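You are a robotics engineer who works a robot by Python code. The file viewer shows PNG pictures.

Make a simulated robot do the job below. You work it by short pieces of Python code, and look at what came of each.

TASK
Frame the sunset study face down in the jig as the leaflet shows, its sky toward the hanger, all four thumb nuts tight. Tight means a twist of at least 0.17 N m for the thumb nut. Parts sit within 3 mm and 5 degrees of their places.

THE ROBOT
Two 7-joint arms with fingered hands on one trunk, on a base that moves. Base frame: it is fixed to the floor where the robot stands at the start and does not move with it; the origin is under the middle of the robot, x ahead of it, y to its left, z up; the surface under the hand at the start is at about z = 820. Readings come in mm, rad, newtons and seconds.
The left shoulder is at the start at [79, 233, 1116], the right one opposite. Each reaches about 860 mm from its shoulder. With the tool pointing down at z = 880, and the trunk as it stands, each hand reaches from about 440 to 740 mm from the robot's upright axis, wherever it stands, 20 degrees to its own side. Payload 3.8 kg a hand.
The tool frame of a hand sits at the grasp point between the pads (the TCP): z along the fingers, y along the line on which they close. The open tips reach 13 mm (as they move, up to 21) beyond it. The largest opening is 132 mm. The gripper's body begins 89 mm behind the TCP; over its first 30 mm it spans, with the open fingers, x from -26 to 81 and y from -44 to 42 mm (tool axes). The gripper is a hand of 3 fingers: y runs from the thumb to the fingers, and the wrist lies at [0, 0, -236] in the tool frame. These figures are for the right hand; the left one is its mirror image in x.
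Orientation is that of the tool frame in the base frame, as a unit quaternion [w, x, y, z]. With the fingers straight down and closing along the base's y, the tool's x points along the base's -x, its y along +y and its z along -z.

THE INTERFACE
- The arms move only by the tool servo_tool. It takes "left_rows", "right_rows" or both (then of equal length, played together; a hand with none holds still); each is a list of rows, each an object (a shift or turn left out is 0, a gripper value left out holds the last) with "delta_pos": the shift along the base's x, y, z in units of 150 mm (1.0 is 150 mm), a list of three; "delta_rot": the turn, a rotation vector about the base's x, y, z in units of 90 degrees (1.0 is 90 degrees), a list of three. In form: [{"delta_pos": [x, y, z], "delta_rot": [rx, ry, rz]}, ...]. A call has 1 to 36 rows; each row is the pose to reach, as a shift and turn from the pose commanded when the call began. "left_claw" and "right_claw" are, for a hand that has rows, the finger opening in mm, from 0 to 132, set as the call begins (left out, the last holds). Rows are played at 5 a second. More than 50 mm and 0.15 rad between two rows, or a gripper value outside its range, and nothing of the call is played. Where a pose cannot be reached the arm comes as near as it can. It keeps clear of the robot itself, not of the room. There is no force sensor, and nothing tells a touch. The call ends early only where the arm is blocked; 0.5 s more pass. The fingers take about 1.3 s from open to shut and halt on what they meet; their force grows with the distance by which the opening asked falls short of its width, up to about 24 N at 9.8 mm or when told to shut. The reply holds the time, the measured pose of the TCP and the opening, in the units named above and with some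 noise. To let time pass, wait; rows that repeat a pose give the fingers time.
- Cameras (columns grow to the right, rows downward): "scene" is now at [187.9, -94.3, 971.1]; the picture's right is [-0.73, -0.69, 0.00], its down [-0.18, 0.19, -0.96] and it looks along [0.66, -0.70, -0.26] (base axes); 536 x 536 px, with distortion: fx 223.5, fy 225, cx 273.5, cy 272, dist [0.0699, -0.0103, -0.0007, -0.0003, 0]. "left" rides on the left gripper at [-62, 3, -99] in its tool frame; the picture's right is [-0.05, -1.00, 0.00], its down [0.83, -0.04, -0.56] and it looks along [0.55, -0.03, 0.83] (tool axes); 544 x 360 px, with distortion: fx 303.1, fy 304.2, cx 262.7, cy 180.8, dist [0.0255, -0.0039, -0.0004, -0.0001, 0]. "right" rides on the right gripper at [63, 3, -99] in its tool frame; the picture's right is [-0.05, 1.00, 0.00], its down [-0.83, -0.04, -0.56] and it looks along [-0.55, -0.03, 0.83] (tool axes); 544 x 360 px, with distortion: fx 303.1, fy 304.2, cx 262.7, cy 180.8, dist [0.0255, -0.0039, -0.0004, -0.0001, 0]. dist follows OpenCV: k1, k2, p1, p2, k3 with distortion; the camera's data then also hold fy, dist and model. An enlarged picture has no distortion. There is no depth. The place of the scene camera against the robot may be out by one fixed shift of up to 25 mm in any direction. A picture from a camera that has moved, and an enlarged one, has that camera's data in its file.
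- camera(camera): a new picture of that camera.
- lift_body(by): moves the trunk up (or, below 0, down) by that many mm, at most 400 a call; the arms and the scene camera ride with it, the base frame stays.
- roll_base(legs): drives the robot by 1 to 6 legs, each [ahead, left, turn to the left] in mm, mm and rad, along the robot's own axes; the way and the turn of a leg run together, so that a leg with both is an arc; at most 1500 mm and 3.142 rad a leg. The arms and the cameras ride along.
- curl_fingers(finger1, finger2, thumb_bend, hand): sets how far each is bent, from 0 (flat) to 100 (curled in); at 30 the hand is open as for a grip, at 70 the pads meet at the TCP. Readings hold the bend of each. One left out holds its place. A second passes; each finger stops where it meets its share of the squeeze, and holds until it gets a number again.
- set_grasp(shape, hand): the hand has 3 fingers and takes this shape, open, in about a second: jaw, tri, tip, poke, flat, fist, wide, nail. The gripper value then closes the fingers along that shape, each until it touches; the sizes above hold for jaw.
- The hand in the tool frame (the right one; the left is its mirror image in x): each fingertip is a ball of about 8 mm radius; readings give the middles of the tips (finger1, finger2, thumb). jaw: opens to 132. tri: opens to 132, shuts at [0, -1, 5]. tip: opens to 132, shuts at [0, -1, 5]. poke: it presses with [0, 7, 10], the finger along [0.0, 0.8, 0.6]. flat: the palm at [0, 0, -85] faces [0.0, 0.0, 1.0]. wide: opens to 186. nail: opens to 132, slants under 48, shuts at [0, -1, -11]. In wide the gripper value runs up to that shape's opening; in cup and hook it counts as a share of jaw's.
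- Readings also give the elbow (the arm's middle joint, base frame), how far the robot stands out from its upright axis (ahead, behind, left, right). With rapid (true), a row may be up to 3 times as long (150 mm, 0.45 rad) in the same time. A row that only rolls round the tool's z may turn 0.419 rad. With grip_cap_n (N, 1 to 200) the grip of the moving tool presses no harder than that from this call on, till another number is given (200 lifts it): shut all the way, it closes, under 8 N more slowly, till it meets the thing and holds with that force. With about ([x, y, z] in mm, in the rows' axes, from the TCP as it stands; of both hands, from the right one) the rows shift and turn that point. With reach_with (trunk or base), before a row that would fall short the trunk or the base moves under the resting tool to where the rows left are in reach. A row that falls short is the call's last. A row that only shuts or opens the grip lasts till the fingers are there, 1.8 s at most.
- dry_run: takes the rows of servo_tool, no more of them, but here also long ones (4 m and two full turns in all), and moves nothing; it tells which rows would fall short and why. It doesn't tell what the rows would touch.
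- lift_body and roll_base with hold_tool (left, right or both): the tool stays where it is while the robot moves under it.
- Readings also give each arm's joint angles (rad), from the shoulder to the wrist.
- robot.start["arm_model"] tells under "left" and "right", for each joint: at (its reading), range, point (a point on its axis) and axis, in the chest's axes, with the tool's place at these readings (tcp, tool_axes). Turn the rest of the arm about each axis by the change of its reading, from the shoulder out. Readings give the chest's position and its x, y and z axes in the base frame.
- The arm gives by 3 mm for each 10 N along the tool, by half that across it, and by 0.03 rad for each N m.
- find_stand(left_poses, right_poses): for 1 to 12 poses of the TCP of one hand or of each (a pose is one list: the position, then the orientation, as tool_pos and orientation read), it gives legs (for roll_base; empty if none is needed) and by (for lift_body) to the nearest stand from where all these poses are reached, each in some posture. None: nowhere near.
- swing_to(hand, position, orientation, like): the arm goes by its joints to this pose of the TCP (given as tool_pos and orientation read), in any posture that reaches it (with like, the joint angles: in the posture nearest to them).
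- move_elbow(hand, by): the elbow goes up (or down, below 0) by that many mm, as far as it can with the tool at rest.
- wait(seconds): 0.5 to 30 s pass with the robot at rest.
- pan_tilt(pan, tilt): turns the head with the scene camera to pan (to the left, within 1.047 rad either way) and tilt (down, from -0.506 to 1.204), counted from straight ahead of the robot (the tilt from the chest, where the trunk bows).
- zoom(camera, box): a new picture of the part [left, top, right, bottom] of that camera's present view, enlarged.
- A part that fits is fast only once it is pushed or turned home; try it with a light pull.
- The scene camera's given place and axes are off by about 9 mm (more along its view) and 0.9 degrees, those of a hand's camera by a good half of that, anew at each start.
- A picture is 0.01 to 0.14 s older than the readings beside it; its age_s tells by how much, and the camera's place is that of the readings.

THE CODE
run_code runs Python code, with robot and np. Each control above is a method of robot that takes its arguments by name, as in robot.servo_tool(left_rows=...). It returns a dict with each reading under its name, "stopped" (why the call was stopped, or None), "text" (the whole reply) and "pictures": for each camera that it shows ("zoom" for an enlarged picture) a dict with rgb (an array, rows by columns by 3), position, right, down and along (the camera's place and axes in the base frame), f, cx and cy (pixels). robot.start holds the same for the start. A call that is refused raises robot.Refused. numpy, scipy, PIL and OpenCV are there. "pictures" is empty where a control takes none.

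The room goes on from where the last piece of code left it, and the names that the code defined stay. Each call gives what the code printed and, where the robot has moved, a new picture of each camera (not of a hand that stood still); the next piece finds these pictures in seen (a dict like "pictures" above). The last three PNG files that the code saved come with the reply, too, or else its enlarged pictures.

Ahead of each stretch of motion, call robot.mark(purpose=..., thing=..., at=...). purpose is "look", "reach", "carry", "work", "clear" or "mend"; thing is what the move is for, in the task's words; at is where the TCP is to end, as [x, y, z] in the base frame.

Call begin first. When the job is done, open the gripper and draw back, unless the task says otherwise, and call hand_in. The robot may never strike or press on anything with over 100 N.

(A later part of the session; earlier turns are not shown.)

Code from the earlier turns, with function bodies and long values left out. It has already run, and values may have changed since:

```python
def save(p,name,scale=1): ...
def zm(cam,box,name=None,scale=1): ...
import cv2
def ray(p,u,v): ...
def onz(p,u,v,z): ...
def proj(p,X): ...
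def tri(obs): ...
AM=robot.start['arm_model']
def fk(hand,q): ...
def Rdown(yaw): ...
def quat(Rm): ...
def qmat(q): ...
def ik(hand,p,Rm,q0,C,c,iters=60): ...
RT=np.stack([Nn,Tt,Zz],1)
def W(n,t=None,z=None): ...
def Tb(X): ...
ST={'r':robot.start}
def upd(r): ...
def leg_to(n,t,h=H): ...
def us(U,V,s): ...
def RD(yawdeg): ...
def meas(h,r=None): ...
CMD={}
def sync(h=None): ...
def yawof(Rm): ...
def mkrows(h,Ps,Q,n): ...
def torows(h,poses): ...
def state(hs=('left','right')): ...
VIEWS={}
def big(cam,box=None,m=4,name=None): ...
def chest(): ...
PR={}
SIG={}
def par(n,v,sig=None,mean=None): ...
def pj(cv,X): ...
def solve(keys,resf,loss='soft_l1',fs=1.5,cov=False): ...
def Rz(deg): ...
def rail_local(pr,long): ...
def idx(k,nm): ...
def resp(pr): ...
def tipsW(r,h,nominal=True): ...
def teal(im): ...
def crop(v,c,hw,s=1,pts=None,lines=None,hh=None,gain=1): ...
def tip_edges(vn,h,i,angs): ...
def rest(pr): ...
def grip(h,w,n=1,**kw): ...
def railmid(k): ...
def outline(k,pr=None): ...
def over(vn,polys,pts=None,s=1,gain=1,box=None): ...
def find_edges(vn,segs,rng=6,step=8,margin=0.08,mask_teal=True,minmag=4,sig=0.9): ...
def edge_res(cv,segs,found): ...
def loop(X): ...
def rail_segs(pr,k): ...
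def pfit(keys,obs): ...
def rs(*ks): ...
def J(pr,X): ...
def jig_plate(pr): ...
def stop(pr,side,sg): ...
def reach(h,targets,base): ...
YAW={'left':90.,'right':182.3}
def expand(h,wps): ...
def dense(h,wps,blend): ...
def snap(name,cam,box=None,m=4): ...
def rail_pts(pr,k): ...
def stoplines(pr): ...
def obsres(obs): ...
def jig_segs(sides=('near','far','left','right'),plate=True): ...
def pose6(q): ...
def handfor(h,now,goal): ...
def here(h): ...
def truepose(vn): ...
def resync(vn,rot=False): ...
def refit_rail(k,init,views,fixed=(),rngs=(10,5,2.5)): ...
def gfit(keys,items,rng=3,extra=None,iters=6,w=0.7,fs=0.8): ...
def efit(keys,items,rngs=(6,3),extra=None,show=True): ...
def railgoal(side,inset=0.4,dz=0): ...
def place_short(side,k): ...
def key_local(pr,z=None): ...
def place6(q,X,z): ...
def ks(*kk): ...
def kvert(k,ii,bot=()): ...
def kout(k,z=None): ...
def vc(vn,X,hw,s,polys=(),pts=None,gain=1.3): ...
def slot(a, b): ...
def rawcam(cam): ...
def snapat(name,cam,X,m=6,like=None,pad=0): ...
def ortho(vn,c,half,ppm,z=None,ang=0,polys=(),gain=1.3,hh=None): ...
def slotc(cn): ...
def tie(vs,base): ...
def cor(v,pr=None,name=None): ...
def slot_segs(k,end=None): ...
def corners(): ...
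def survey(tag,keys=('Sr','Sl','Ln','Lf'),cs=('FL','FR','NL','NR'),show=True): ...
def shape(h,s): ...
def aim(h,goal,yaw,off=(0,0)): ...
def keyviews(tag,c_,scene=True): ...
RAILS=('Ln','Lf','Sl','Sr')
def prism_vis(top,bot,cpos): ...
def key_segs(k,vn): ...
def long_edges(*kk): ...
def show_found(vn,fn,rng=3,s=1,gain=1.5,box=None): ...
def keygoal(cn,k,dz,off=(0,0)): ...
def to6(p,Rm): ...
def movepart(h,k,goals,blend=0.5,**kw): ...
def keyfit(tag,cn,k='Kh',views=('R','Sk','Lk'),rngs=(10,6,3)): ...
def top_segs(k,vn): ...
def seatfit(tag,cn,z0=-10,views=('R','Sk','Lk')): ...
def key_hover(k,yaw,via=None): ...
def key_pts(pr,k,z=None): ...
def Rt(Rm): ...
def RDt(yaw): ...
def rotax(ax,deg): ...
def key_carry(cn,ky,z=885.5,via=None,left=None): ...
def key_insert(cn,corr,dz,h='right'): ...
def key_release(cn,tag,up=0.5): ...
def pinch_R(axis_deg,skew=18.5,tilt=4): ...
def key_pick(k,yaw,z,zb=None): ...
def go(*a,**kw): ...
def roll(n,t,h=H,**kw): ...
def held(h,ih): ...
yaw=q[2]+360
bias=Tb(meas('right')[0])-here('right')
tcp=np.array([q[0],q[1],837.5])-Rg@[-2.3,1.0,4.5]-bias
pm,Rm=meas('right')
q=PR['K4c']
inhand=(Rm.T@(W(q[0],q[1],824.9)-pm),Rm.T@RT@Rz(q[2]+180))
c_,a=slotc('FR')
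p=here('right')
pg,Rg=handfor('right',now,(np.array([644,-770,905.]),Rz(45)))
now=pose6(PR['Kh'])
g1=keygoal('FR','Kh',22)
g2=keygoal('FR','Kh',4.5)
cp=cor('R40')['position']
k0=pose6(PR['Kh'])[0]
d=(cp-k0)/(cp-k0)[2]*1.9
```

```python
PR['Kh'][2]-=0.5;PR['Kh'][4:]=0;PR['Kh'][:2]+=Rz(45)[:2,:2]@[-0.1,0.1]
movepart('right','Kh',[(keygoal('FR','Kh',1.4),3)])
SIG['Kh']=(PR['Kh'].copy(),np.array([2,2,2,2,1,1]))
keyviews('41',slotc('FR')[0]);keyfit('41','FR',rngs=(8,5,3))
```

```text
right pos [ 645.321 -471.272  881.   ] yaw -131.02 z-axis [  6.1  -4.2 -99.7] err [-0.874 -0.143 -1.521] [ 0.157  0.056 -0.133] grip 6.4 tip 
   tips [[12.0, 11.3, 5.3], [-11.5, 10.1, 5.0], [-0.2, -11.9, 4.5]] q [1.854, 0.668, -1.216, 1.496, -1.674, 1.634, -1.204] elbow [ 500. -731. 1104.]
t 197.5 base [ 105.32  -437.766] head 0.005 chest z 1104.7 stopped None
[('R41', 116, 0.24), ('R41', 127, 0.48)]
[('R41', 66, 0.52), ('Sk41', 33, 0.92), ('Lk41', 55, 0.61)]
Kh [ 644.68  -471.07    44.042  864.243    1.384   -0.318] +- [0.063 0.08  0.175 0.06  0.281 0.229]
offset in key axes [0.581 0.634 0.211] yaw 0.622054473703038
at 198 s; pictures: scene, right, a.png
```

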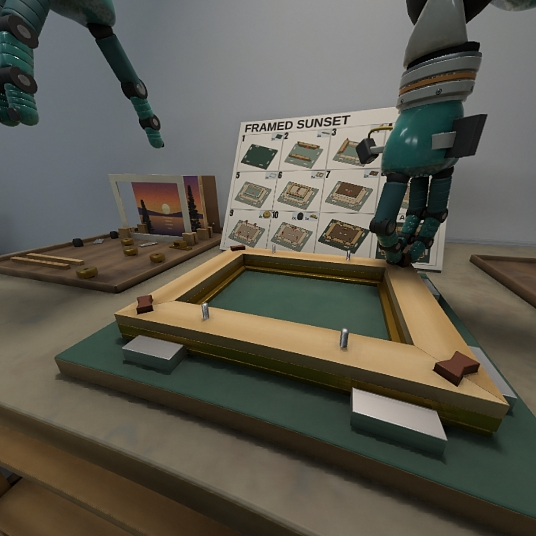

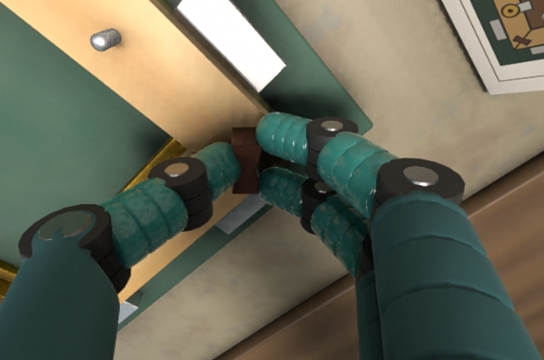

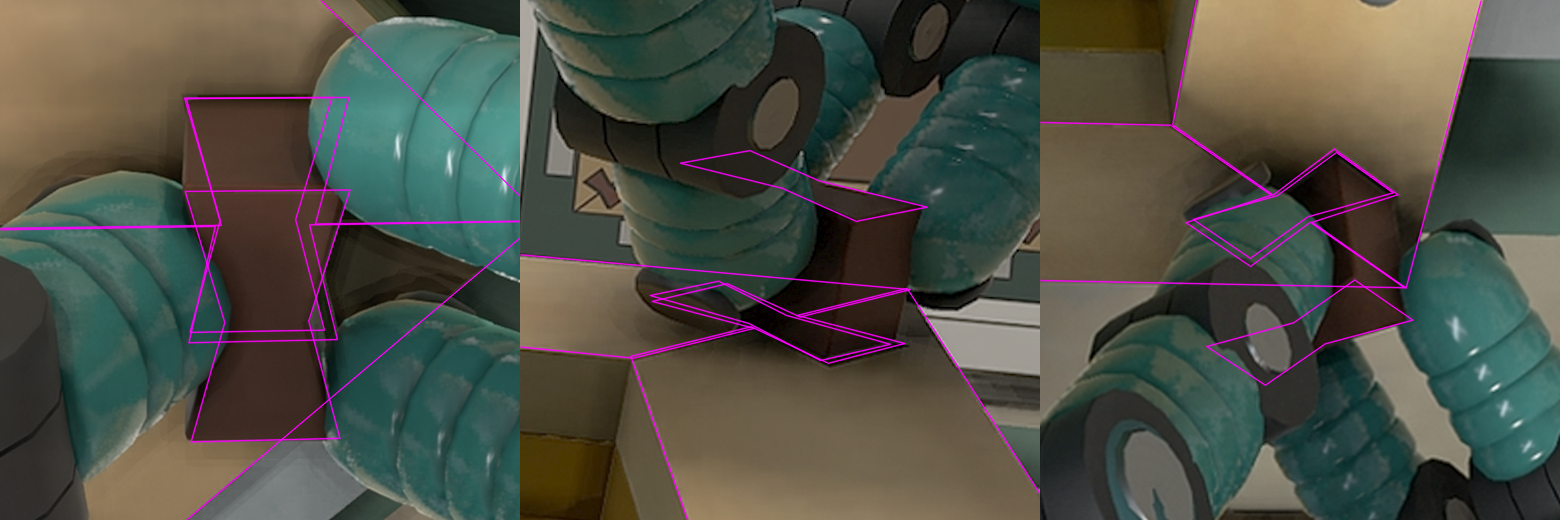

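```python
key_insert('FR',(-0.4,-0.65),3.0)
keyviews('42',slotc('FR')[0]);keyfit('42','FR',rngs=(12,6,3))
```

```text
right pos [ 645.479 -470.879  880.   ] yaw -131.03 z-axis [  6.1  -4.  -99.7] err [-0.88   0.996  0.479] [ 0.317  0.03  -0.128] grip 6.7 tip 
   tips [[12.0, 11.3, 5.3], [-11.5, 10.1, 5.0], [-0.2, -11.9, 4.5]] q [1.85, 0.67, -1.216, 1.496, -1.676, 1.63, -1.208] elbow [ 497. -731. 1104.]
t 198.4 base [ 105.32  -437.766] head 0.005 chest z 1104.7 stopped None
[('R42', 113, 0.22), ('R42', 124, 1.02)]
[('R42', 67, 0.73), ('Sk42', 45, 0.68), ('Lk42', 57, 0.75)]
Kh [ 645.392 -471.873   44.435  863.328    1.686   -1.049] +- [0.054 0.069 0.186 0.049 0.275 0.225]
offset in key axes [ 0.546 -0.439 -0.704] yaw 1.0153789670792008
at 198 s; pictures: scene, a.png
```

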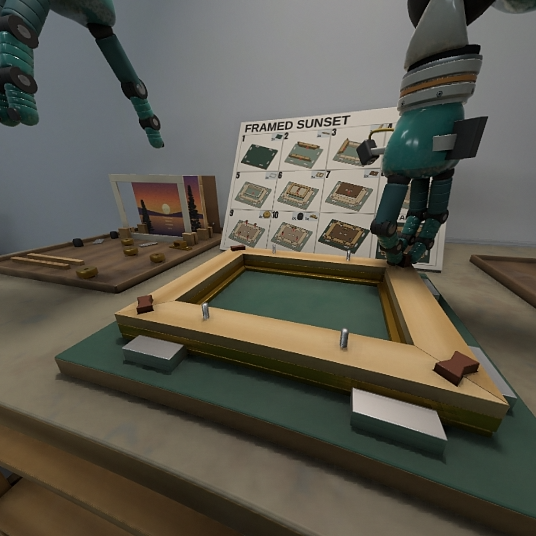

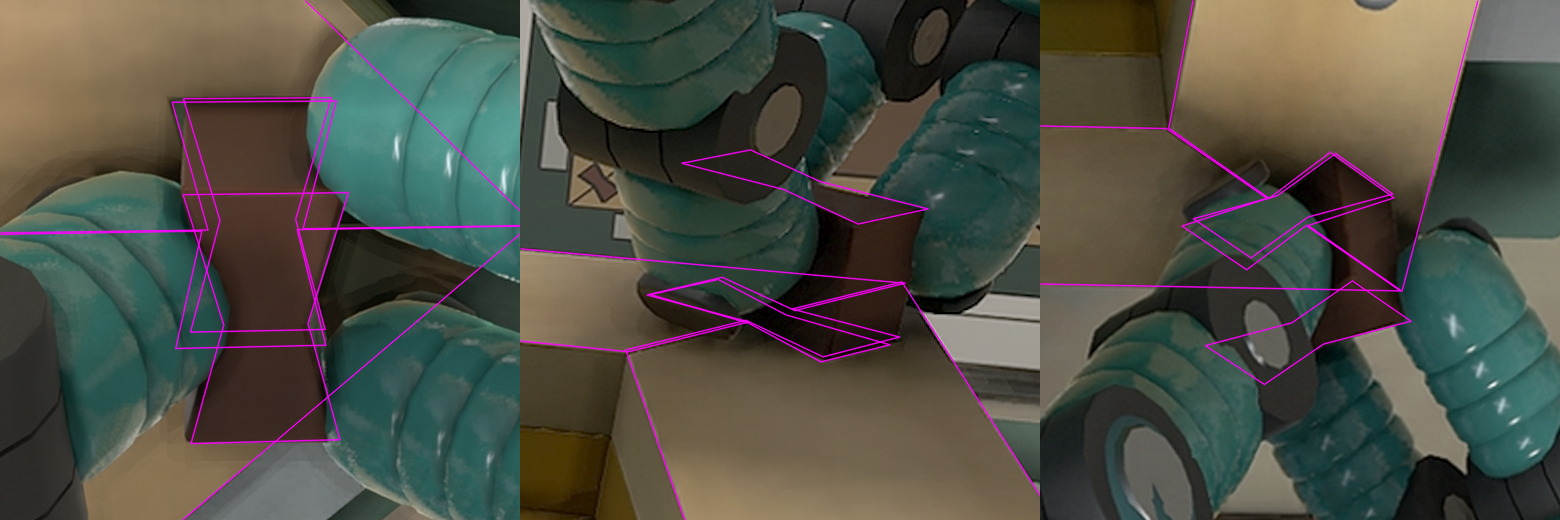

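```python
p=here('right');d=Rz(44)@[-0.7,0.3,0]
go(right=[(p+d+[0,0,0.3],None,1),(p+d+[0,0,-1.5],None,1)],blend=0.4)
PR['Kh'][:2]+=d[:2]*0.7;PR['Kh'][3]-=1;SIG['Kh']=(PR['Kh'].copy(),np.array([2,2,2,3,1.5,1.5]))
keyviews('43',slotc('FR')[0]);keyfit('43','FR',rngs=(8,5,3))
```

```text
right pos [ 645.19 -471.22  878.9 ] yaw -131.14 z-axis [  5.9  -4.1 -99.7] err [-0.458  0.926  0.879] [ 0.253  0.12  -0.243] grip 6.5 tip 
   tips [[12.0, 11.3, 5.3], [-11.5, 10.1, 5.0], [-0.1, -10.7, 3.6]] q [1.848, 0.67, -1.218, 1.494, -1.676, 1.63, -1.208] elbow [ 498. -731. 1102.]
t 199.7 base [ 105.32  -437.766] head 0.005 chest z 1104.7 stopped None
[('R43', 111, 0.2), ('R43', 102, 0.53)]
[('R43', 67, 0.49), ('Sk43', 29, 1.1), ('Lk43', 50, 0.92)]
Kh [ 644.926 -471.544   44.258  862.351    3.127   -0.069] +- [0.061 0.07  0.18  0.066 0.282 0.262]
offset in key axes [ 0.434  0.12  -1.681] yaw 0.8385096773571945
at 200 s; pictures: scene, a.png
```

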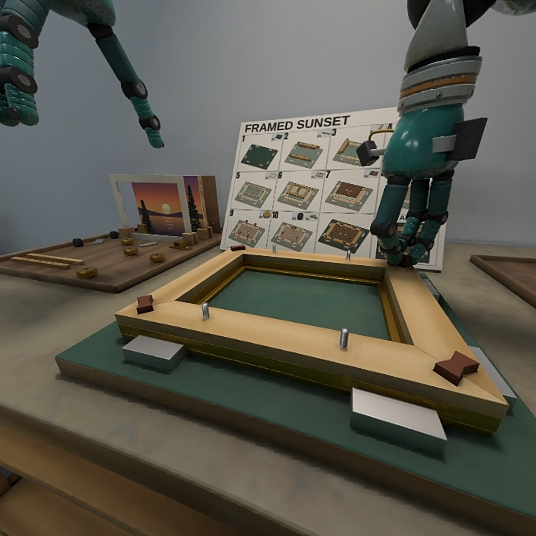

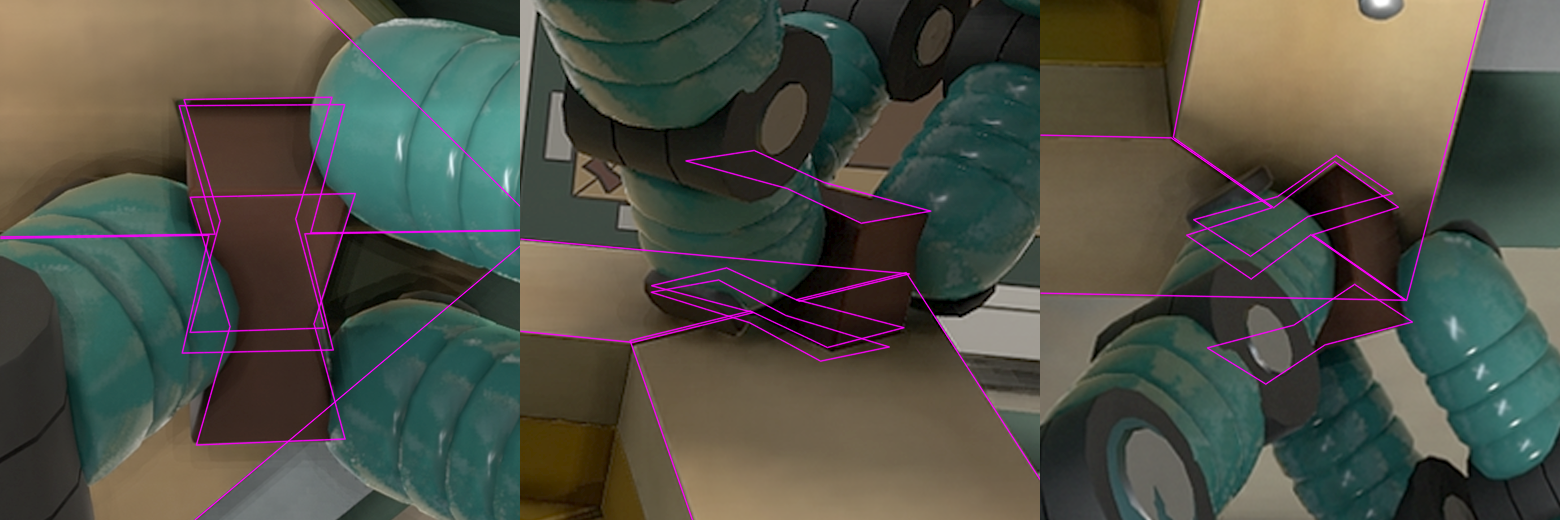

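```python
key_release('FR','44',up=1.0)
```

```text
right pos [ 645.502 -472.717  900.5  ] yaw -131.14 z-axis [  6.2  -4.1 -99.7] err [-0.146 -0.572  0.479] [ 0.228 -0.04  -0.24 ] grip 20.7 tip 
   tips [[12.9, 19.3, 4.8], [-12.4, 19.7, 6.3], [0.1, -21.6, 5.0]] q [1.88, 0.681, -1.199, 1.497, -1.649, 1.662, -1.208] elbow [ 503. -732. 1113.]
t 201.7 base [ 105.32  -437.766] head 0.005 chest z 1104.7 stopped None
[('R44', 49, 0.81), ('Sk44', 73, 0.6), ('Lk44', 45, 1.25)]
KeyFR [ 644.722 -471.952   45.535  853.891    0.589    0.068] +- [0.133 0.126 0.334 0.045 0.424 0.449]
depth 10.140739094193236
Traceback (most recent call last):
  File "code97", line 1, in <module>
    key_release('FR','44',up=1.0)
    ~~~~~~~~~~~^^^^^^^^^^^^^^^^^^
  File "code75", line 5, in key_release
    seatfit(tag,cn)
    ~~~~~~~^^^^^^^^
  File "code55", line 15, in seatfit
    save(np.hstack([vc('R'+tag,cc,160,1.3,O),vc('Sk'+tag,cc,208 if cn=='NR' else 104,1 if cn=='NR' else 2,O,gain=1.6),vc('Lk'+tag,cc,104,2,O)]),'a.png')
         ~~~~~~~~~^^^^^^^^^^^^^^^^^^^^^^^^^^^^^^^^^^^^^^^^^^^^^^^^^^^^^^^^^^^^^^^^^^^^^^^^^^^^^^^^^^^^^^^^^^^^^^^^^^^^^^^^^^^^^^^^^^^^^^^^^^^^^
ValueError: all the input array dimensions except for the concatenation axis must match exactly, but along dimension 0, the array at index 0 has size 415 and the array at index 1 has size 416
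at 202 s; pictures: scene, right, 1358_zoom.png, 1359_zoom.png, 1360_zoom.png
```

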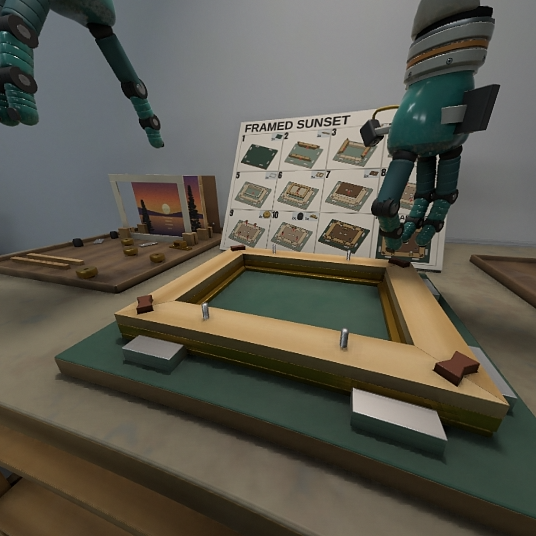

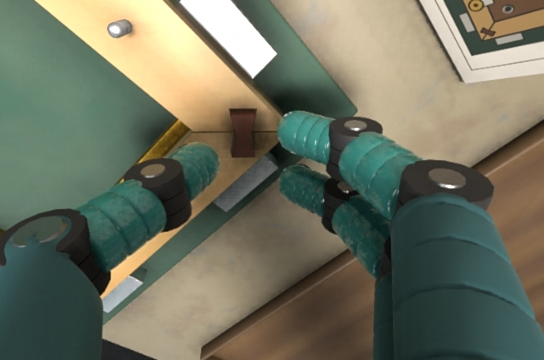

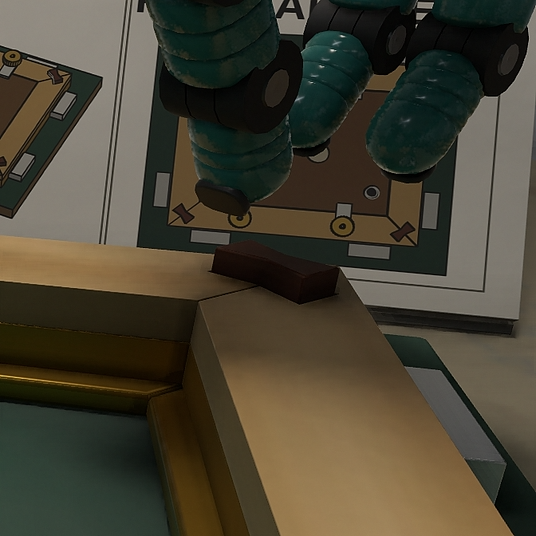

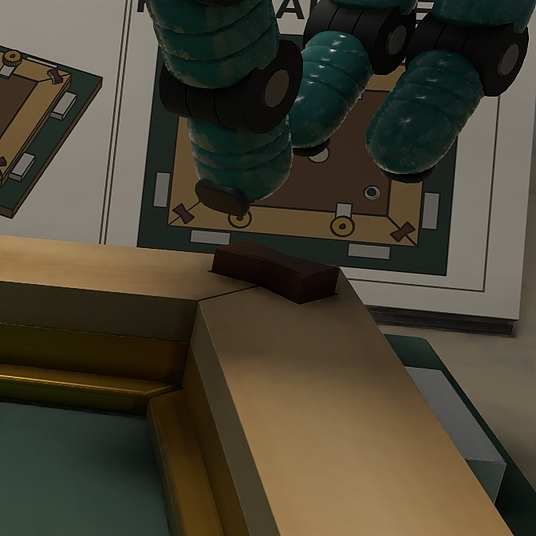

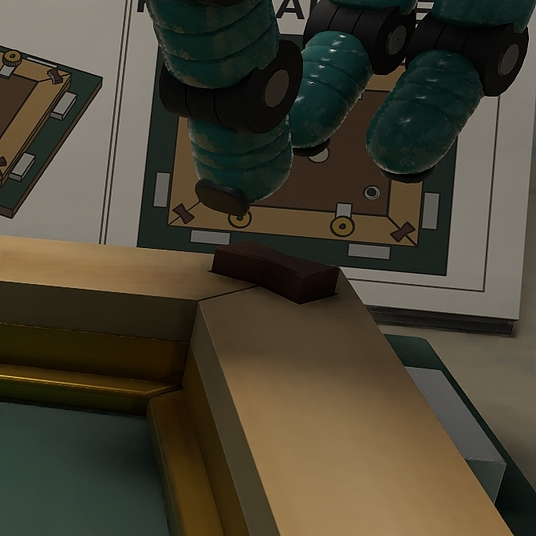

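```python
def crop(v,c,hw,s=1,pts=None,lines=None,hh=None,gain=1):
    hh=hh or hw
    M=np.array([[s,0,-(c[0]-hw)*s],[0,s,-(c[1]-hh)*s]],float)
    im=cv2.warpAffine(v['rgb'],M,(int(round(2*hw*s)),int(round(2*hh*s))),flags=cv2.INTER_CUBIC)
    if gain!=1: im=(255*(im/255.)**(1/gain)).astype(np.uint8)
    im=np.ascontiguousarray(im)
    f=lambda p:tuple(int(round(x*16)) for x in np.clip(M@[p[0],p[1],1],-1e5,1e5))
    for p in (pts if pts is not None else []): cv2.circle(im,f(p),24,(255,0,0),-1,cv2.LINE_AA,4)
    for l in (lines or []):
        for a,b in zip(l[:-1],l[1:]): cv2.line(im,f(a),f(b),(255,0,255),1,cv2.LINE_AA,4)
    return im
def hs(*ims):
    h=max(i.shape[0] for i in ims);return np.hstack([np.pad(i,((0,h-i.shape[0]),(0,0),(0,0))) for i in ims])
snap('S45','scene',[0,160,240,300],6);VIEWS['S45']['like']='S44';save(over('S45',[],gain=1.4),'a.png')
snap('Sleaf','scene',[222,165,385,262],6);save(over('Sleaf',[],gain=1.2,s=1.5),'b.png')
```

```text
at 202 s; pictures: a.png, b.png
```

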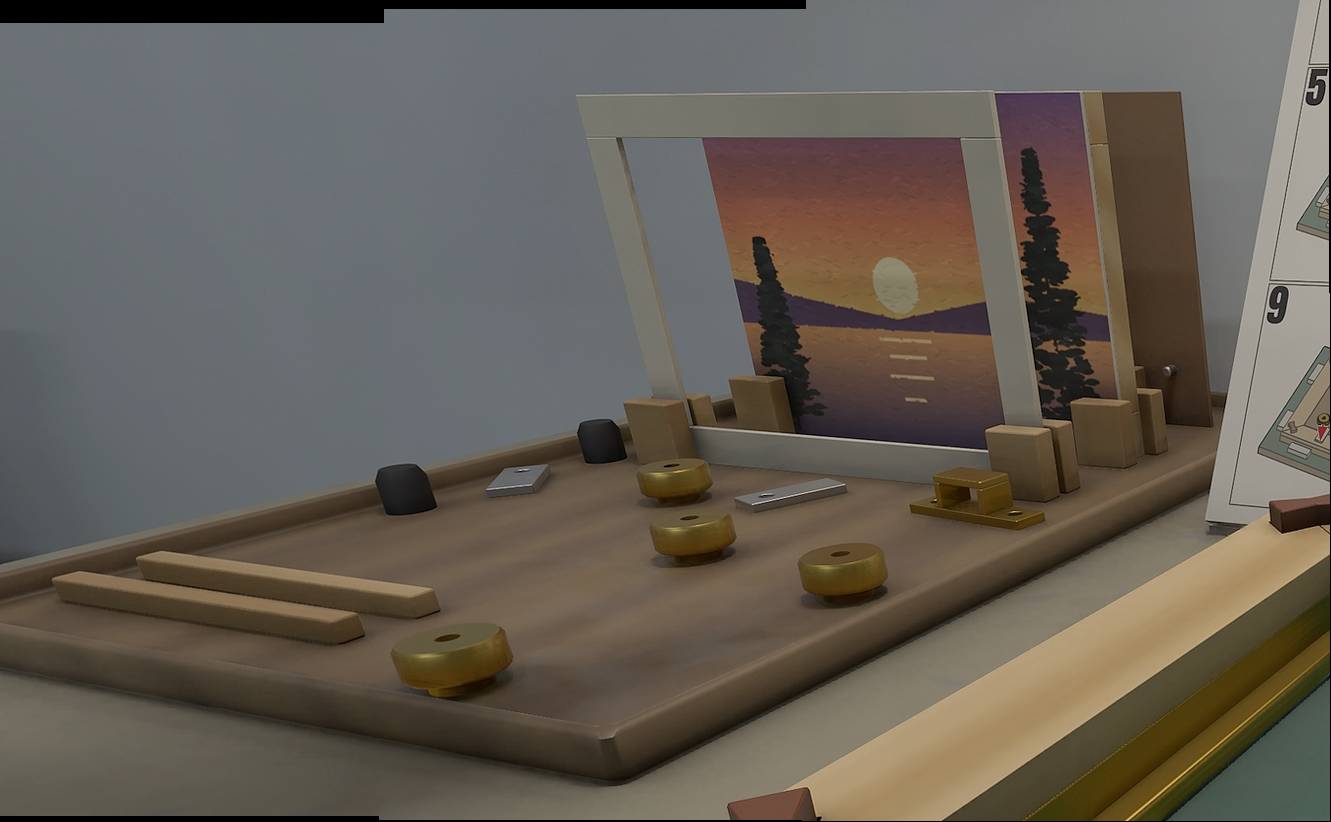

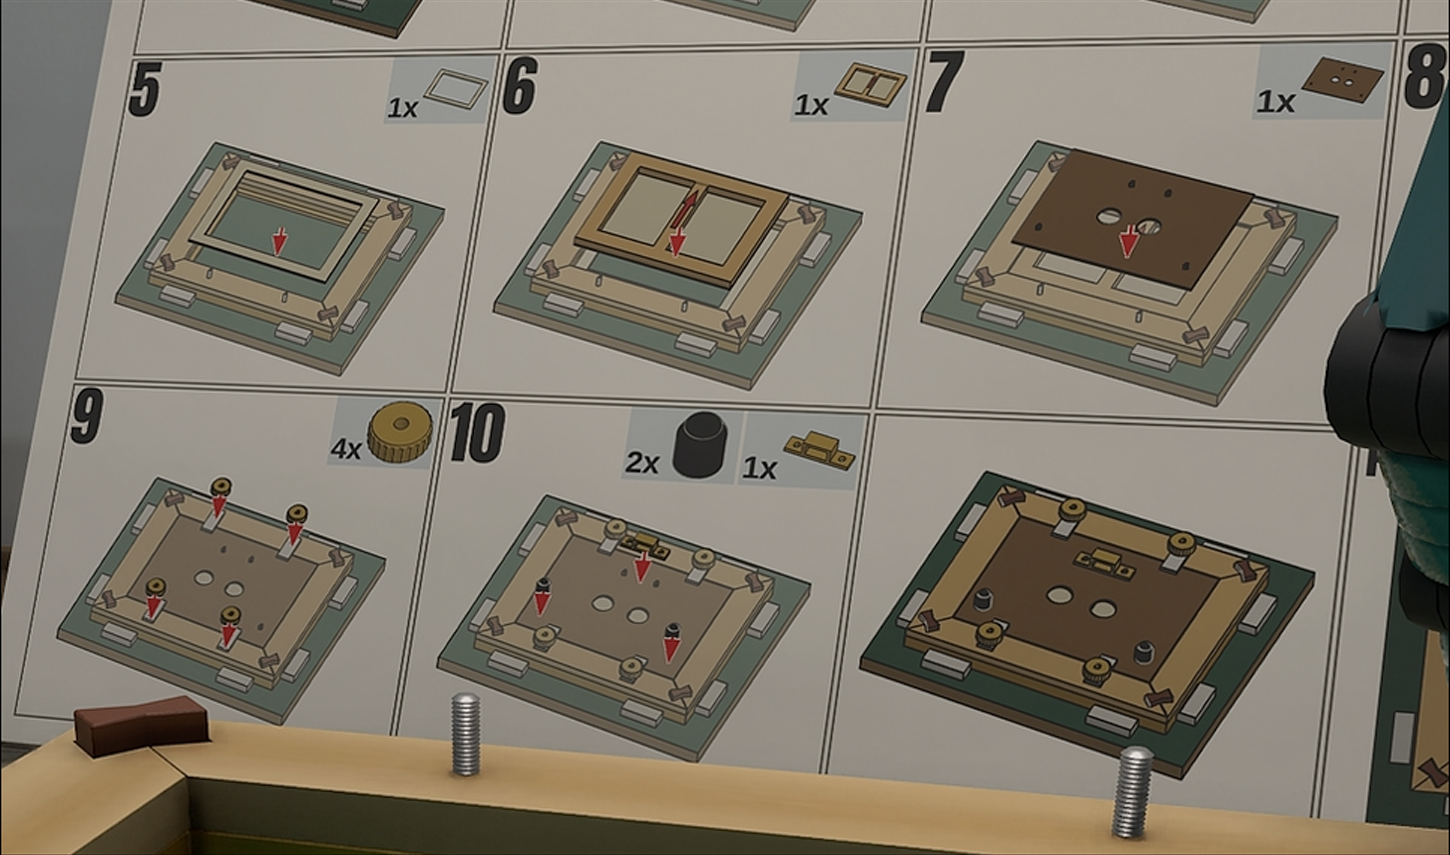

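```python
p=here('right')
robot.mark(purpose='clear',thing='frame corner keys',at=list(W(552,-730,1000)))
go(right=[(p+[0,-5,35],None,20),([552,-730,1000],90)],blend=2,rc=40)
robot.mark(purpose='reach',thing='mat in the rack',at=list(W(700,40,900)))
r=roll(104,-270)
r=upd(robot.pan_tilt(pan=0.3,tilt=0.4)) if False else r
snap('L46','left',None,3);save(over('L46',[],gain=1.2),'a.png')
snap('S46','scene',[30,140,300,340],5);save(over('S46',[],gain=1.4),'b.png')
```

```text
right pos [ 551.094 -728.862  999.1  ] yaw 89.68 z-axis [   0.6    0.1 -100. ] err [-0.906  1.138 -0.9  ] [ 0.065 -0.318 -0.324] grip 37.2 tip 
   tips [[11.7, 28.0, 4.6], [-11.9, 27.9, 6.2], [0.0, -28.6, 4.9]] q [1.765, 1.527, -1.009, 1.972, -1.3, 1.728, 0.915] elbow [ 348. -942. 1180.]
t 206.4 base [ 105.32  -437.766] head 0.005 chest z 1107.7 stopped None
left pos [ 558.154   46.306 1019.6  ] yaw 89.58 z-axis [   0.4   -0.1 -100. ] err [ 0.     0.    -0.156] [-0.03  -0.255 -0.592] grip 131.8 jaw 
   tips [[-12.0, 74.1, 4.9], [11.4, 74.7, 5.4], [0.2, -75.3, 3.7]] q [2.007, 1.583, -1.274, 1.906, -1.239, 1.693, 0.801] elbow [ 334.  242. 1212.]
right pos [ 549.61  -555.561 1001.   ] yaw 89.84 z-axis [   0.5   -0.3 -100. ] err [0.  0.  0.5] [-0.19  -0.286  0.064] grip 37.2 tip 
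   tips [[11.7, 28.0, 4.6], [-11.9, 27.9, 6.2], [0.0, -28.6, 4.9]] q [1.765, 1.527, -1.007, 1.972, -1.299, 1.731, 0.911] elbow [ 345. -772. 1181.]
t 208.4 base [ 105.554 -265.689] head 0.001 chest z 1108.1 stopped None
at 208 s; pictures: scene, right, left, a.png, b.png
```

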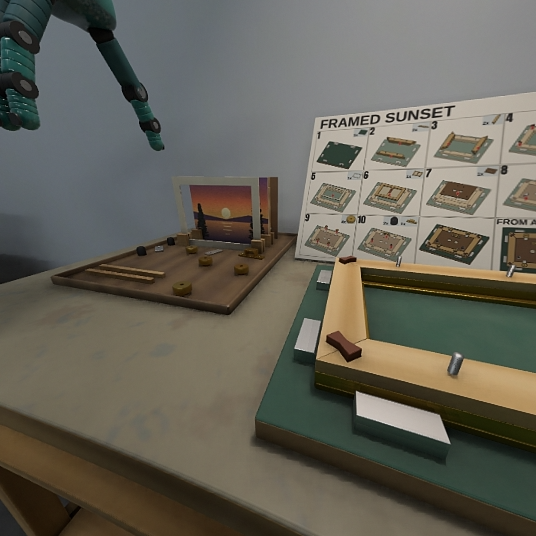

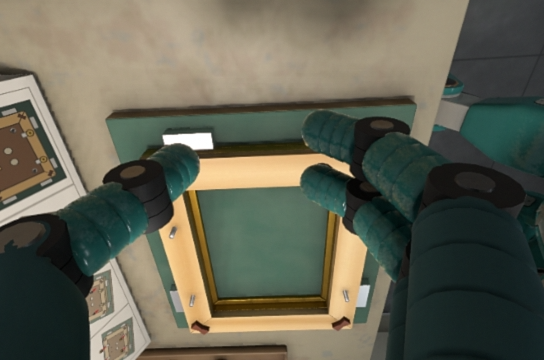

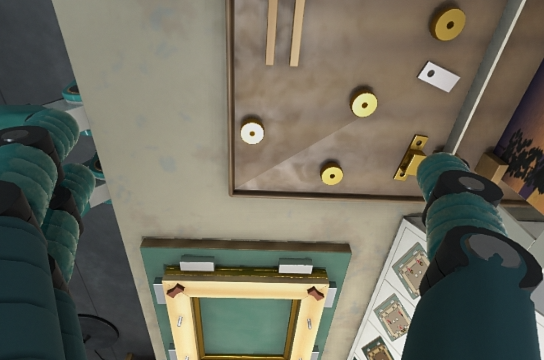

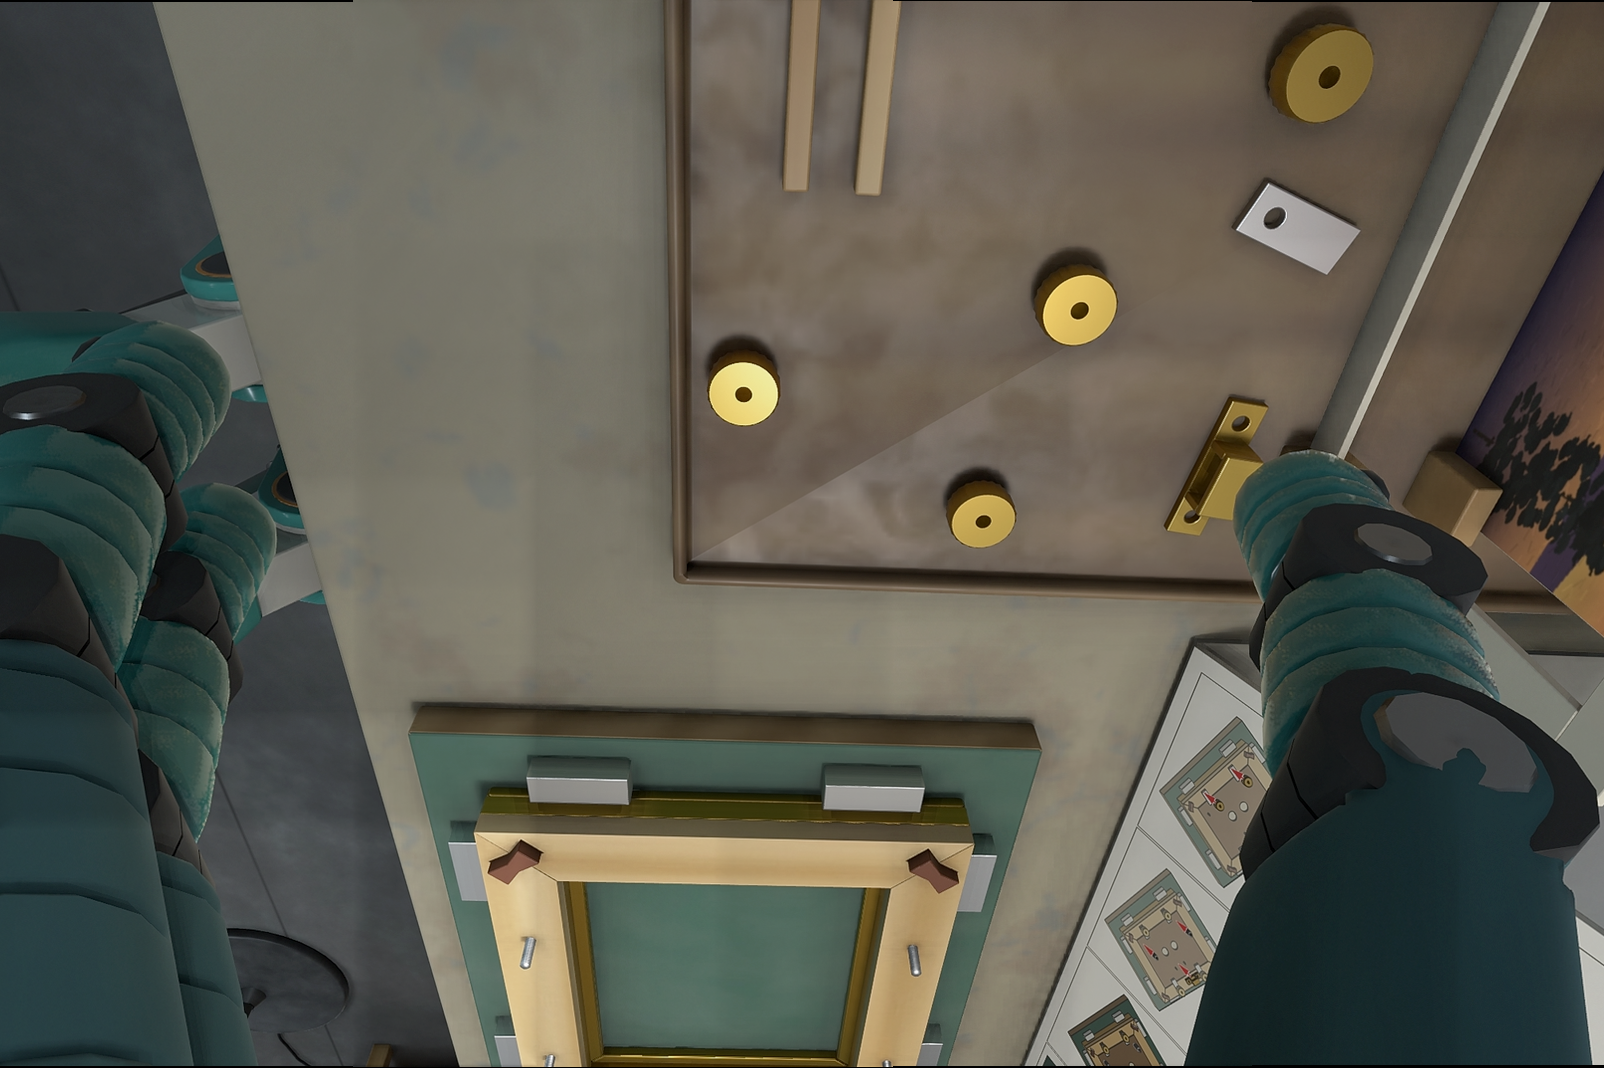

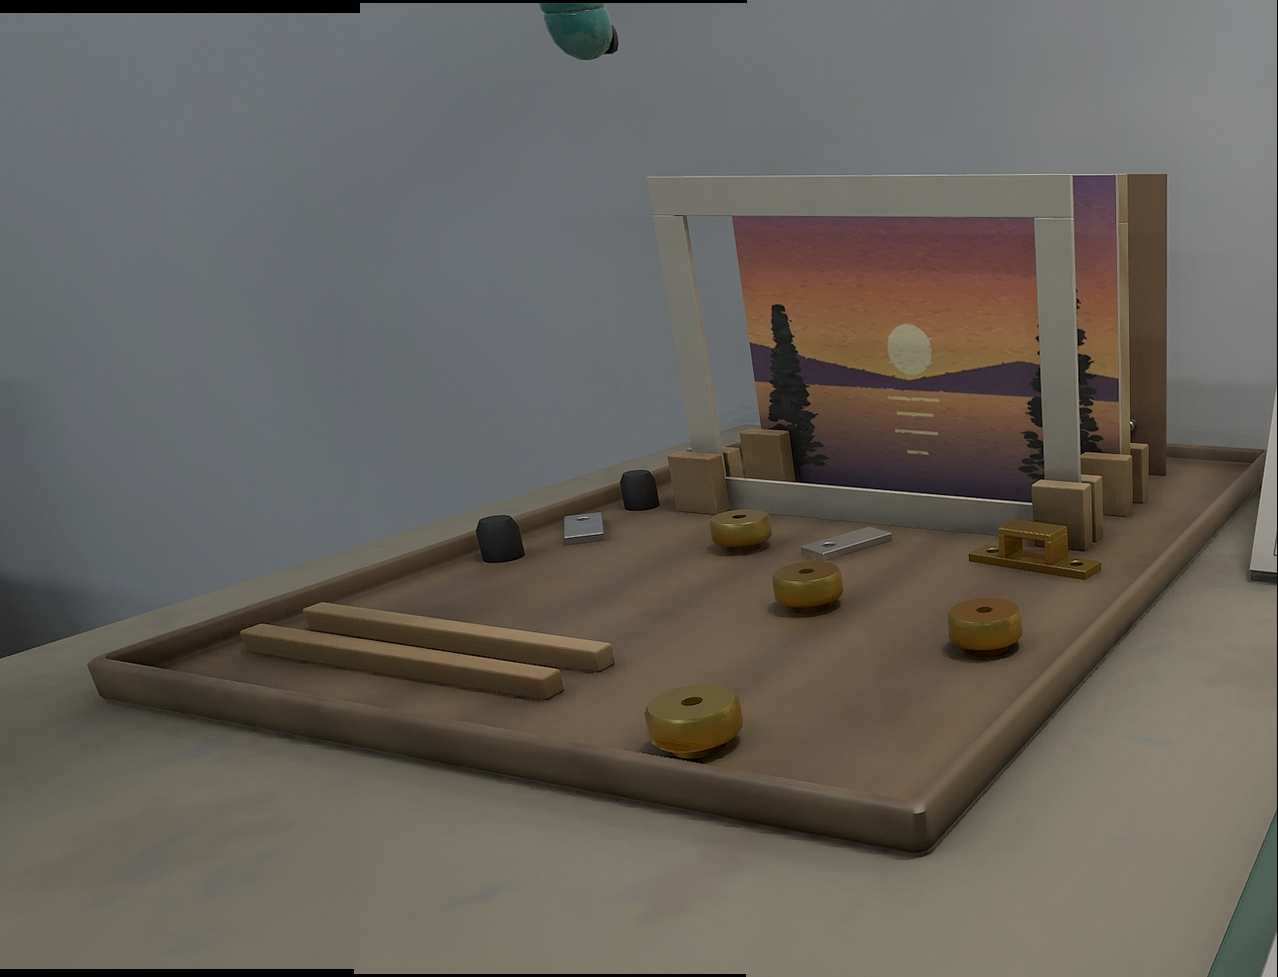

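```python
efit(['v_L46'],[('L46',rs('Sl','Ln','Lf')),('L46',jig_segs(('left',)))],rngs=(10,5,3))
snap('S46f','scene',[250,240,536,470],2);VIEWS['S46']['like']='S46f'
efit(['v_S46f'],[('S46f',rs('Sl','Ln','Lf')),('S46f',jig_segs(('near','left')))],rngs=(10,5,3));print(PR['v_S46f'],PR['v_L46'])
for nm,a,b in [('matTL',(577,96),(647,177)),('matTR',(993,91),(1072,175)),('winTL',(617,138),(684,216)),('winTR',(961,138),(1034,218)),('winBL',(690,427),(724,477)),('canTR',(1080,93),(1115,175)),('canTRb',(1102,92),(1128,174)),('backTR',(1181,92),(1166,174)),('backBR',(1213,426),(1166,475)),('pin',(1167,371),(1131,426)),
  ('nutA',(447,638),(692,702)),('nutB',(840,554),(984,609)),('nutC',(690,517),(807,571)),('nutD',(671,465),(739,516)),('bump1',(401,466),(496,516)),('bump2',(598,421),(637,471)),('tab1',(521,470),(583,518)),('tab2',(766,494),(830,544)),('hanger',(970,472),(1033,525))]:
    print(nm,*tri([(cor('S45'),*a),(cor('S46'),*b)]))
for nm,a,b in [('nutA',(744,394),(692,702)),('nutB',(983,521),(984,609)),('nutC',(1079,311),(807,571)),('nutD',(1329,77),(739,516)),('tab2',(1275,217),(830,544))]: print(nm,*tri([(cor('L46'),*a),(cor('S46'),*b)]))
```

```text
[('L46', 268, 0.23), ('L46', 121, 0.24)]
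[('S46f', 243, 0.23), ('S46f', 142, 0.48)]
[-0.     0.001  0.001 -0.179  0.068 -0.029] [-0.001 -0.001  0.001 -0.508  0.812 -0.892]
matTL [765.921 141.497 974.025] [0.34, 0.34]
matTR [765.321 -58.873 974.178] [0.01, 0.01]
winTL [764.308 123.872 958.223] [0.23, 0.23]
winTR [764.507 -42.496 958.436] [0.04, 0.04]
winBL [766.439 125.803 840.185] [0.44, 0.44]
canTR [818.671 -57.991 973.778] [0.26, 0.26]
canTRb [831.006 -59.758 974.14 ] [0.26, 0.26]
backTR [892.411 -58.708 974.102] [0.19, 0.19]
backBR [890.651 -59.488 824.734] [0.01, 0.01]
pin [881.962 -42.823 851.971] [0.01, 0.01]
nutA [555.674 -21.829 838.609] [0.13, 0.13]
nutB [645.219 -69.096 838.642] [0.28, 0.28]
nutC [662.032  11.008 838.85 ] [0.05, 0.05]
nutD [716.392  80.75  838.736] [0.23, 0.23]
bump1 [678.512 174.191 841.2  ] [0.54, 0.54]
bump2 [760.064 171.049 841.405] [0.49, 0.49]
tab1 [719.84  169.527 829.273] [0.32, 0.32]
tab2 [719.165  38.641 829.322] [0.03, 0.03]
hanger [729.846 -51.232 842.33 ] [0.14, 0.14]
nutA [556.229 -21.391 838.429] [0.0, 0.0]
nutB [645.589 -68.939 838.763] [0.03, 0.03]
nutC [662.92   11.727 838.48 ] [0.09, 0.09]
nutD [717.444  81.591 838.577] [0.06, 0.06]
tab2 [721.642  40.665 828.207] [0.33, 0.33]
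at 208 s; pictures: 1402_zoom.png, 1403_zoom.png
```

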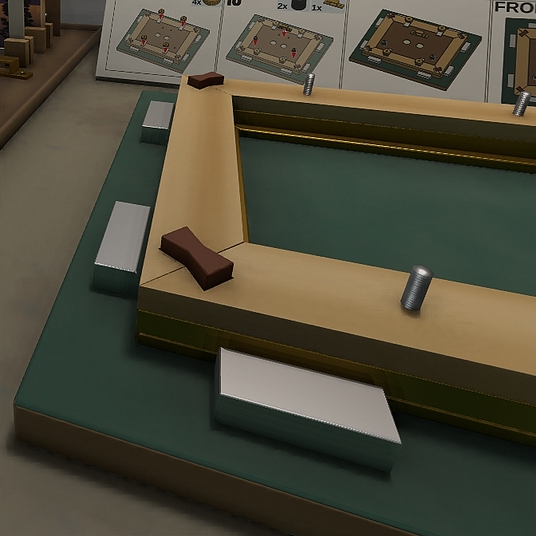

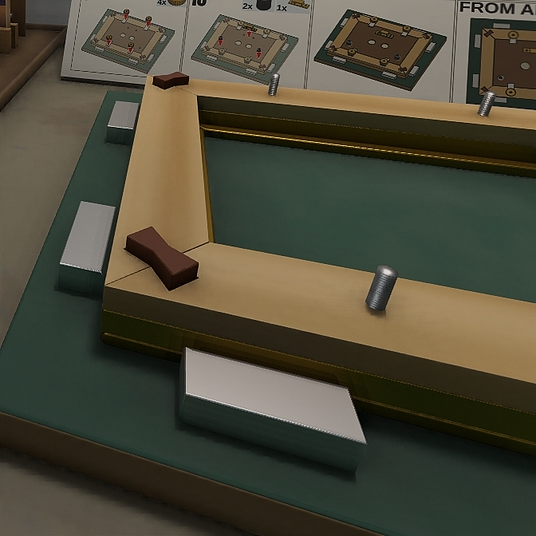

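```python
def pitchR(deg,yaw=0): return rotax([0,-1,0],deg)@RDt(yaw)    # table orientation: fingers swung forward by deg
print(pitchR(90))
def frame_c():
    X=np.vstack([rail_pts(PR,k)[[5,6]] for k in RAILS]);a=np.mean([PR['Ln'][2]+90,PR['Lf'][2]-90,PR['Sl'][2]-180,PR['Sr'][2]]);return X.mean(0),a
fc,fa=frame_c();print(fc,fa)
wp=[([690,41,905],RT@pitchR(90)),([764,41,899],RT@pitchR(90)),([764,41,940],RT@pitchR(90)),([690,20,960],RT@pitchR(80)),([fc[0],fc[1],930],RT@pitchR(0)),([fc[0],fc[1],850],RT@pitchR(0))]
r=go(left=wp,dry=True)
C,c=chest();q=np.array(ST['r']['left_joint angles'])
Ps,Q=dense('left',wp,1.5)
for p_,Rm in mkrows('left',Ps,Q,24):
    q,ok=ik('left',p_,Rm,q,C,c);print(Tb(p_).round(),ok,q.round(2),Tb(C@fk('left',q)[2][3]+c).round())
```

```text
[[-0. -0.  1.]
 [ 0.  1.  0.]
 [-1. -0. -0.]]
[ 552.719 -354.142  863.988] -0.3396593419382156
35 rows; left hand would fall short: row 7, 8, 9, 10, 11, 12 (row 7: joint 5 at its end (1 is at the shoulder); short by 16.0 mm and 0.209 rad; another posture of the arm reaches the last pose; with reach_with the robot looks for a place from which the rows are in reach)
left fingertips at the last pose, as now bent (base frame): [[410.0, -481.0, 846.0], [388.0, -471.0, 846.0], [339.0, -612.0, 847.0]]
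[ 564.   46. 1015.] True [ 2.01  1.58 -1.28  1.95 -1.31  1.68  0.8 ] [ 337.  239. 1210.]
[ 576.   46. 1004.] True [ 2.    1.56 -1.29  2.05 -1.47  1.65  0.78] [ 341.  237. 1208.]
[588.  45. 994.] True [ 1.99  1.55 -1.32  2.15 -1.65  1.61  0.77] [ 345.  236. 1205.]
[600.  45. 983.] True [ 1.96  1.54 -1.35  2.24 -1.85  1.59  0.76] [ 349.  235. 1200.]
[612.  44. 972.] True [ 1.92  1.53 -1.39  2.33 -2.07  1.57  0.76] [ 353.  235. 1192.]
[625.  44. 962.] True [ 1.87  1.51 -1.45  2.39 -2.32  1.56  0.74] [ 356.  236. 1181.]
[637.  43. 951.] True [ 1.8   1.5  -1.53  2.43 -2.6   1.54  0.72] [ 359.  237. 1167.]
[649.  43. 941.] False [ 2.49  1.23 -2.55  2.4  -2.84  1.38  1.17] [ 397.  161. 1269.]
[661.  42. 930.] False [ 2.44  1.06 -2.55  2.34 -2.84  1.49  1.21] [ 432.  117. 1265.]
[673.  42. 920.] False [ 2.36  0.88 -2.55  2.27 -2.84  1.63  1.24] [ 464.   69. 1246.]
[686.  41. 909.] False [ 2.28  0.73 -2.55  2.18 -2.84  1.76  1.24] [ 485.   31. 1218.]
[724.  41. 902.] False [ 2.26  0.7  -2.55  2.03 -2.84  1.66  1.19] [ 490.   21. 1208.]
[762.  41. 917.] False [ 2.3   0.73 -2.55  1.91 -2.84  1.49  1.12] [ 484.   29. 1223.]
[735.  33. 948.] False [ 2.45  0.87 -2.55  2.1  -2.84  1.42  1.02] [ 457.   60. 1268.]
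[689.  10. 958.] False [ 2.58  1.04 -2.55  2.3  -2.84  1.31  0.87] [ 418.  106. 1298.]
[668. -40. 955.] False [ 2.61  1.08 -2.55  2.38 -2.84  1.19  0.83] [ 408.  113. 1305.]
[649. -91. 951.] True [ 2.65  1.01 -2.48  2.39 -2.68  1.08  0.81] [ 412.   91. 1316.]
[ 630. -143.  947.] True [ 2.74  0.87 -2.4   2.31 -2.3   0.91  0.7 ] [ 410.   41. 1343.]
[ 611. -195.  943.] True [ 2.81  0.71 -2.36  2.17 -1.86  0.73  0.47] [ 403.  -10. 1362.]
[ 592. -247.  939.] True [ 2.79  0.61 -2.27  1.99 -1.38  0.71  0.12] [ 408.  -45. 1358.]
[ 573. -298.  934.] True [ 2.69  0.53 -2.13  1.77 -1.05  0.86 -0.14] [ 429.  -69. 1332.]
[ 556. -345.  925.] True [ 2.58  0.43 -2.01  1.55 -0.87  1.03 -0.28] [ 449.  -97. 1296.]
[ 553. -354.  877.] True [ 2.5   0.36 -2.04  1.51 -0.89  0.97 -0.27] [ 461. -113. 1266.]
[ 553. -354.  850.] True [ 2.46  0.33 -2.06  1.5  -0.92  0.93 -0.26] [ 466. -120. 1251.]
at 208 s; pictures: scene
```

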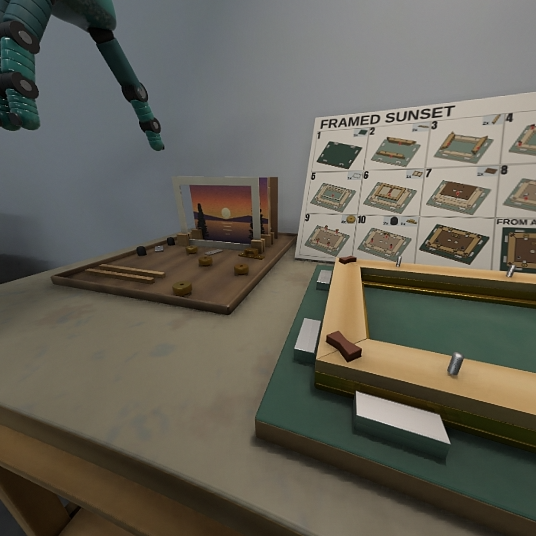

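```python
rng_=np.random.default_rng(0)
def sols(h,p,Rm,n=40):
    C,c=chest();lim=np.array(AM[h]['range']);out=[]
    for i in range(n):
        q0=rng_.uniform(lim[:,0],lim[:,1]);q0[0]=rng_.uniform(0,2.6);q0[2]=rng_.uniform(-2.3,0.6)
        q,ok=ik(h,W(p),RT@Rm,q0,C,c)
        if ok: out.append((Tb(C@fk(h,q)[2][3]+c),q,np.minimum(q-lim[:,0],lim[:,1]-q).min()))
    return sorted(out,key=lambda x:(np.sign(x[1][5]),x[0][2]))
for e,q,m in sols('left',[764,41,899],pitchR(90)): print(e.round(),q.round(2),round(m,2))
```

```text
[258. -26. 788.] [ 0.62  0.02  0.4   1.87  0.43 -0.54  1.12] 0.43
[262. -43. 790.] [ 0.65 -0.03  0.45  1.87  0.48 -0.57  1.02] 0.37
[249.  33. 790.] [ 0.56  0.22  0.22  1.86  0.2  -0.47  1.55] 0.62
[248.  50. 794.] [ 0.55  0.27  0.17  1.86  0.11 -0.46  1.69] 0.65
[270. -70. 795.] [ 0.69 -0.11  0.55  1.87  0.55 -0.62  0.85] 0.29
[250. 114. 817.] [ 0.54  0.5  -0.01  1.86 -0.21 -0.47  2.24] 0.65
[ 296. -131.  821.] [ 0.86 -0.3   0.83  1.88  0.64 -0.76  0.52] 0.1
[ 301. -141.  827.] [ 0.89 -0.33  0.88  1.88  0.65 -0.79  0.47] 0.08
[266. 182. 868.] [ 0.58  0.79 -0.27  1.86 -0.51 -0.59  2.82] 0.18
[273. 198. 886.] [ 0.6   0.87 -0.35  1.87 -0.56 -0.63  2.96] 0.04
[274. 199. 888.] [ 0.61  0.88 -0.36  1.87 -0.57 -0.64  2.97] 0.03
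[275. 200. 890.] [ 0.61  0.88 -0.37  1.87 -0.57 -0.64  2.98] 0.02
[275. 200. 890.] [ 0.61  0.88 -0.37  1.87 -0.57 -0.64  2.98] 0.02
[306. 233. 956.] [ 0.77  1.12 -0.7   1.88 -0.65 -0.81 -2.94] 0.06
[321. 240. 985.] [ 0.89  1.2  -0.87  1.88 -0.66 -0.89 -2.82] 0.19
[ 353.  239. 1040.] [ 1.18  1.3  -1.28  1.89 -0.65 -1.02 -2.6 ] 0.4
[ 365.  235. 1058.] [ 1.3   1.31 -1.45  1.89 -0.64 -1.07 -2.53] 0.48
[ 376.  229. 1075.] [ 1.42  1.32 -1.61  1.89 -0.63 -1.12 -2.46] 0.55
[ 419.  191. 1134.] [ 1.84  1.23 -2.19  1.88 -0.56 -1.28 -2.19] 0.38
[ 440.  162. 1158.] [ 1.99  1.13 -2.42  1.88 -0.5  -1.36 -2.06] 0.15
[ 452.  142. 1170.] [ 2.06  1.06 -2.54  1.87 -0.45 -1.4  -1.97] 0.02
[253.   3. 787.] [ 0.59  0.12  0.31  1.87 -2.82  0.5  -1.82] 0.05
[259. -29. 788.] [ 0.63  0.02  0.41  1.87 -2.71  0.54 -2.04] 0.16
[261. -39. 789.] [ 0.64 -0.02  0.44  1.87 -2.67  0.56 -2.1 ] 0.19
[266. -57. 792.] [ 0.67 -0.07  0.5   1.87 -2.63  0.59 -2.21] 0.23
[ 289. -118.  813.] [ 0.81 -0.26  0.75  1.88 -2.52  0.73 -2.55] 0.14
[252. 131. 827.] [ 0.54  0.57 -0.07  1.86  2.84  0.49 -0.75] 0.02
[253. 136. 830.] [ 0.54  0.59 -0.08  1.86  2.82  0.5  -0.71] 0.04
[284. 215. 912.] [ 0.65  0.97 -0.47  1.87  2.53  0.7  -0.02] 0.33
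[293. 224. 930.] [ 0.7   1.03 -0.56  1.87  2.51  0.75  0.07] 0.35
[ 346.  240. 1028.] [ 1.1   1.28 -1.18  1.89  2.49  0.99  0.5 ] 0.38
[ 392.  218. 1098.] [ 1.58  1.3  -1.83  1.89  2.53  1.18  0.78] 0.33
[ 431.  176. 1147.] [ 1.93  1.18 -2.32  1.88  2.61  1.33  1.02] 0.25
at 208 s; pictures: none, as the robot has not moved
```

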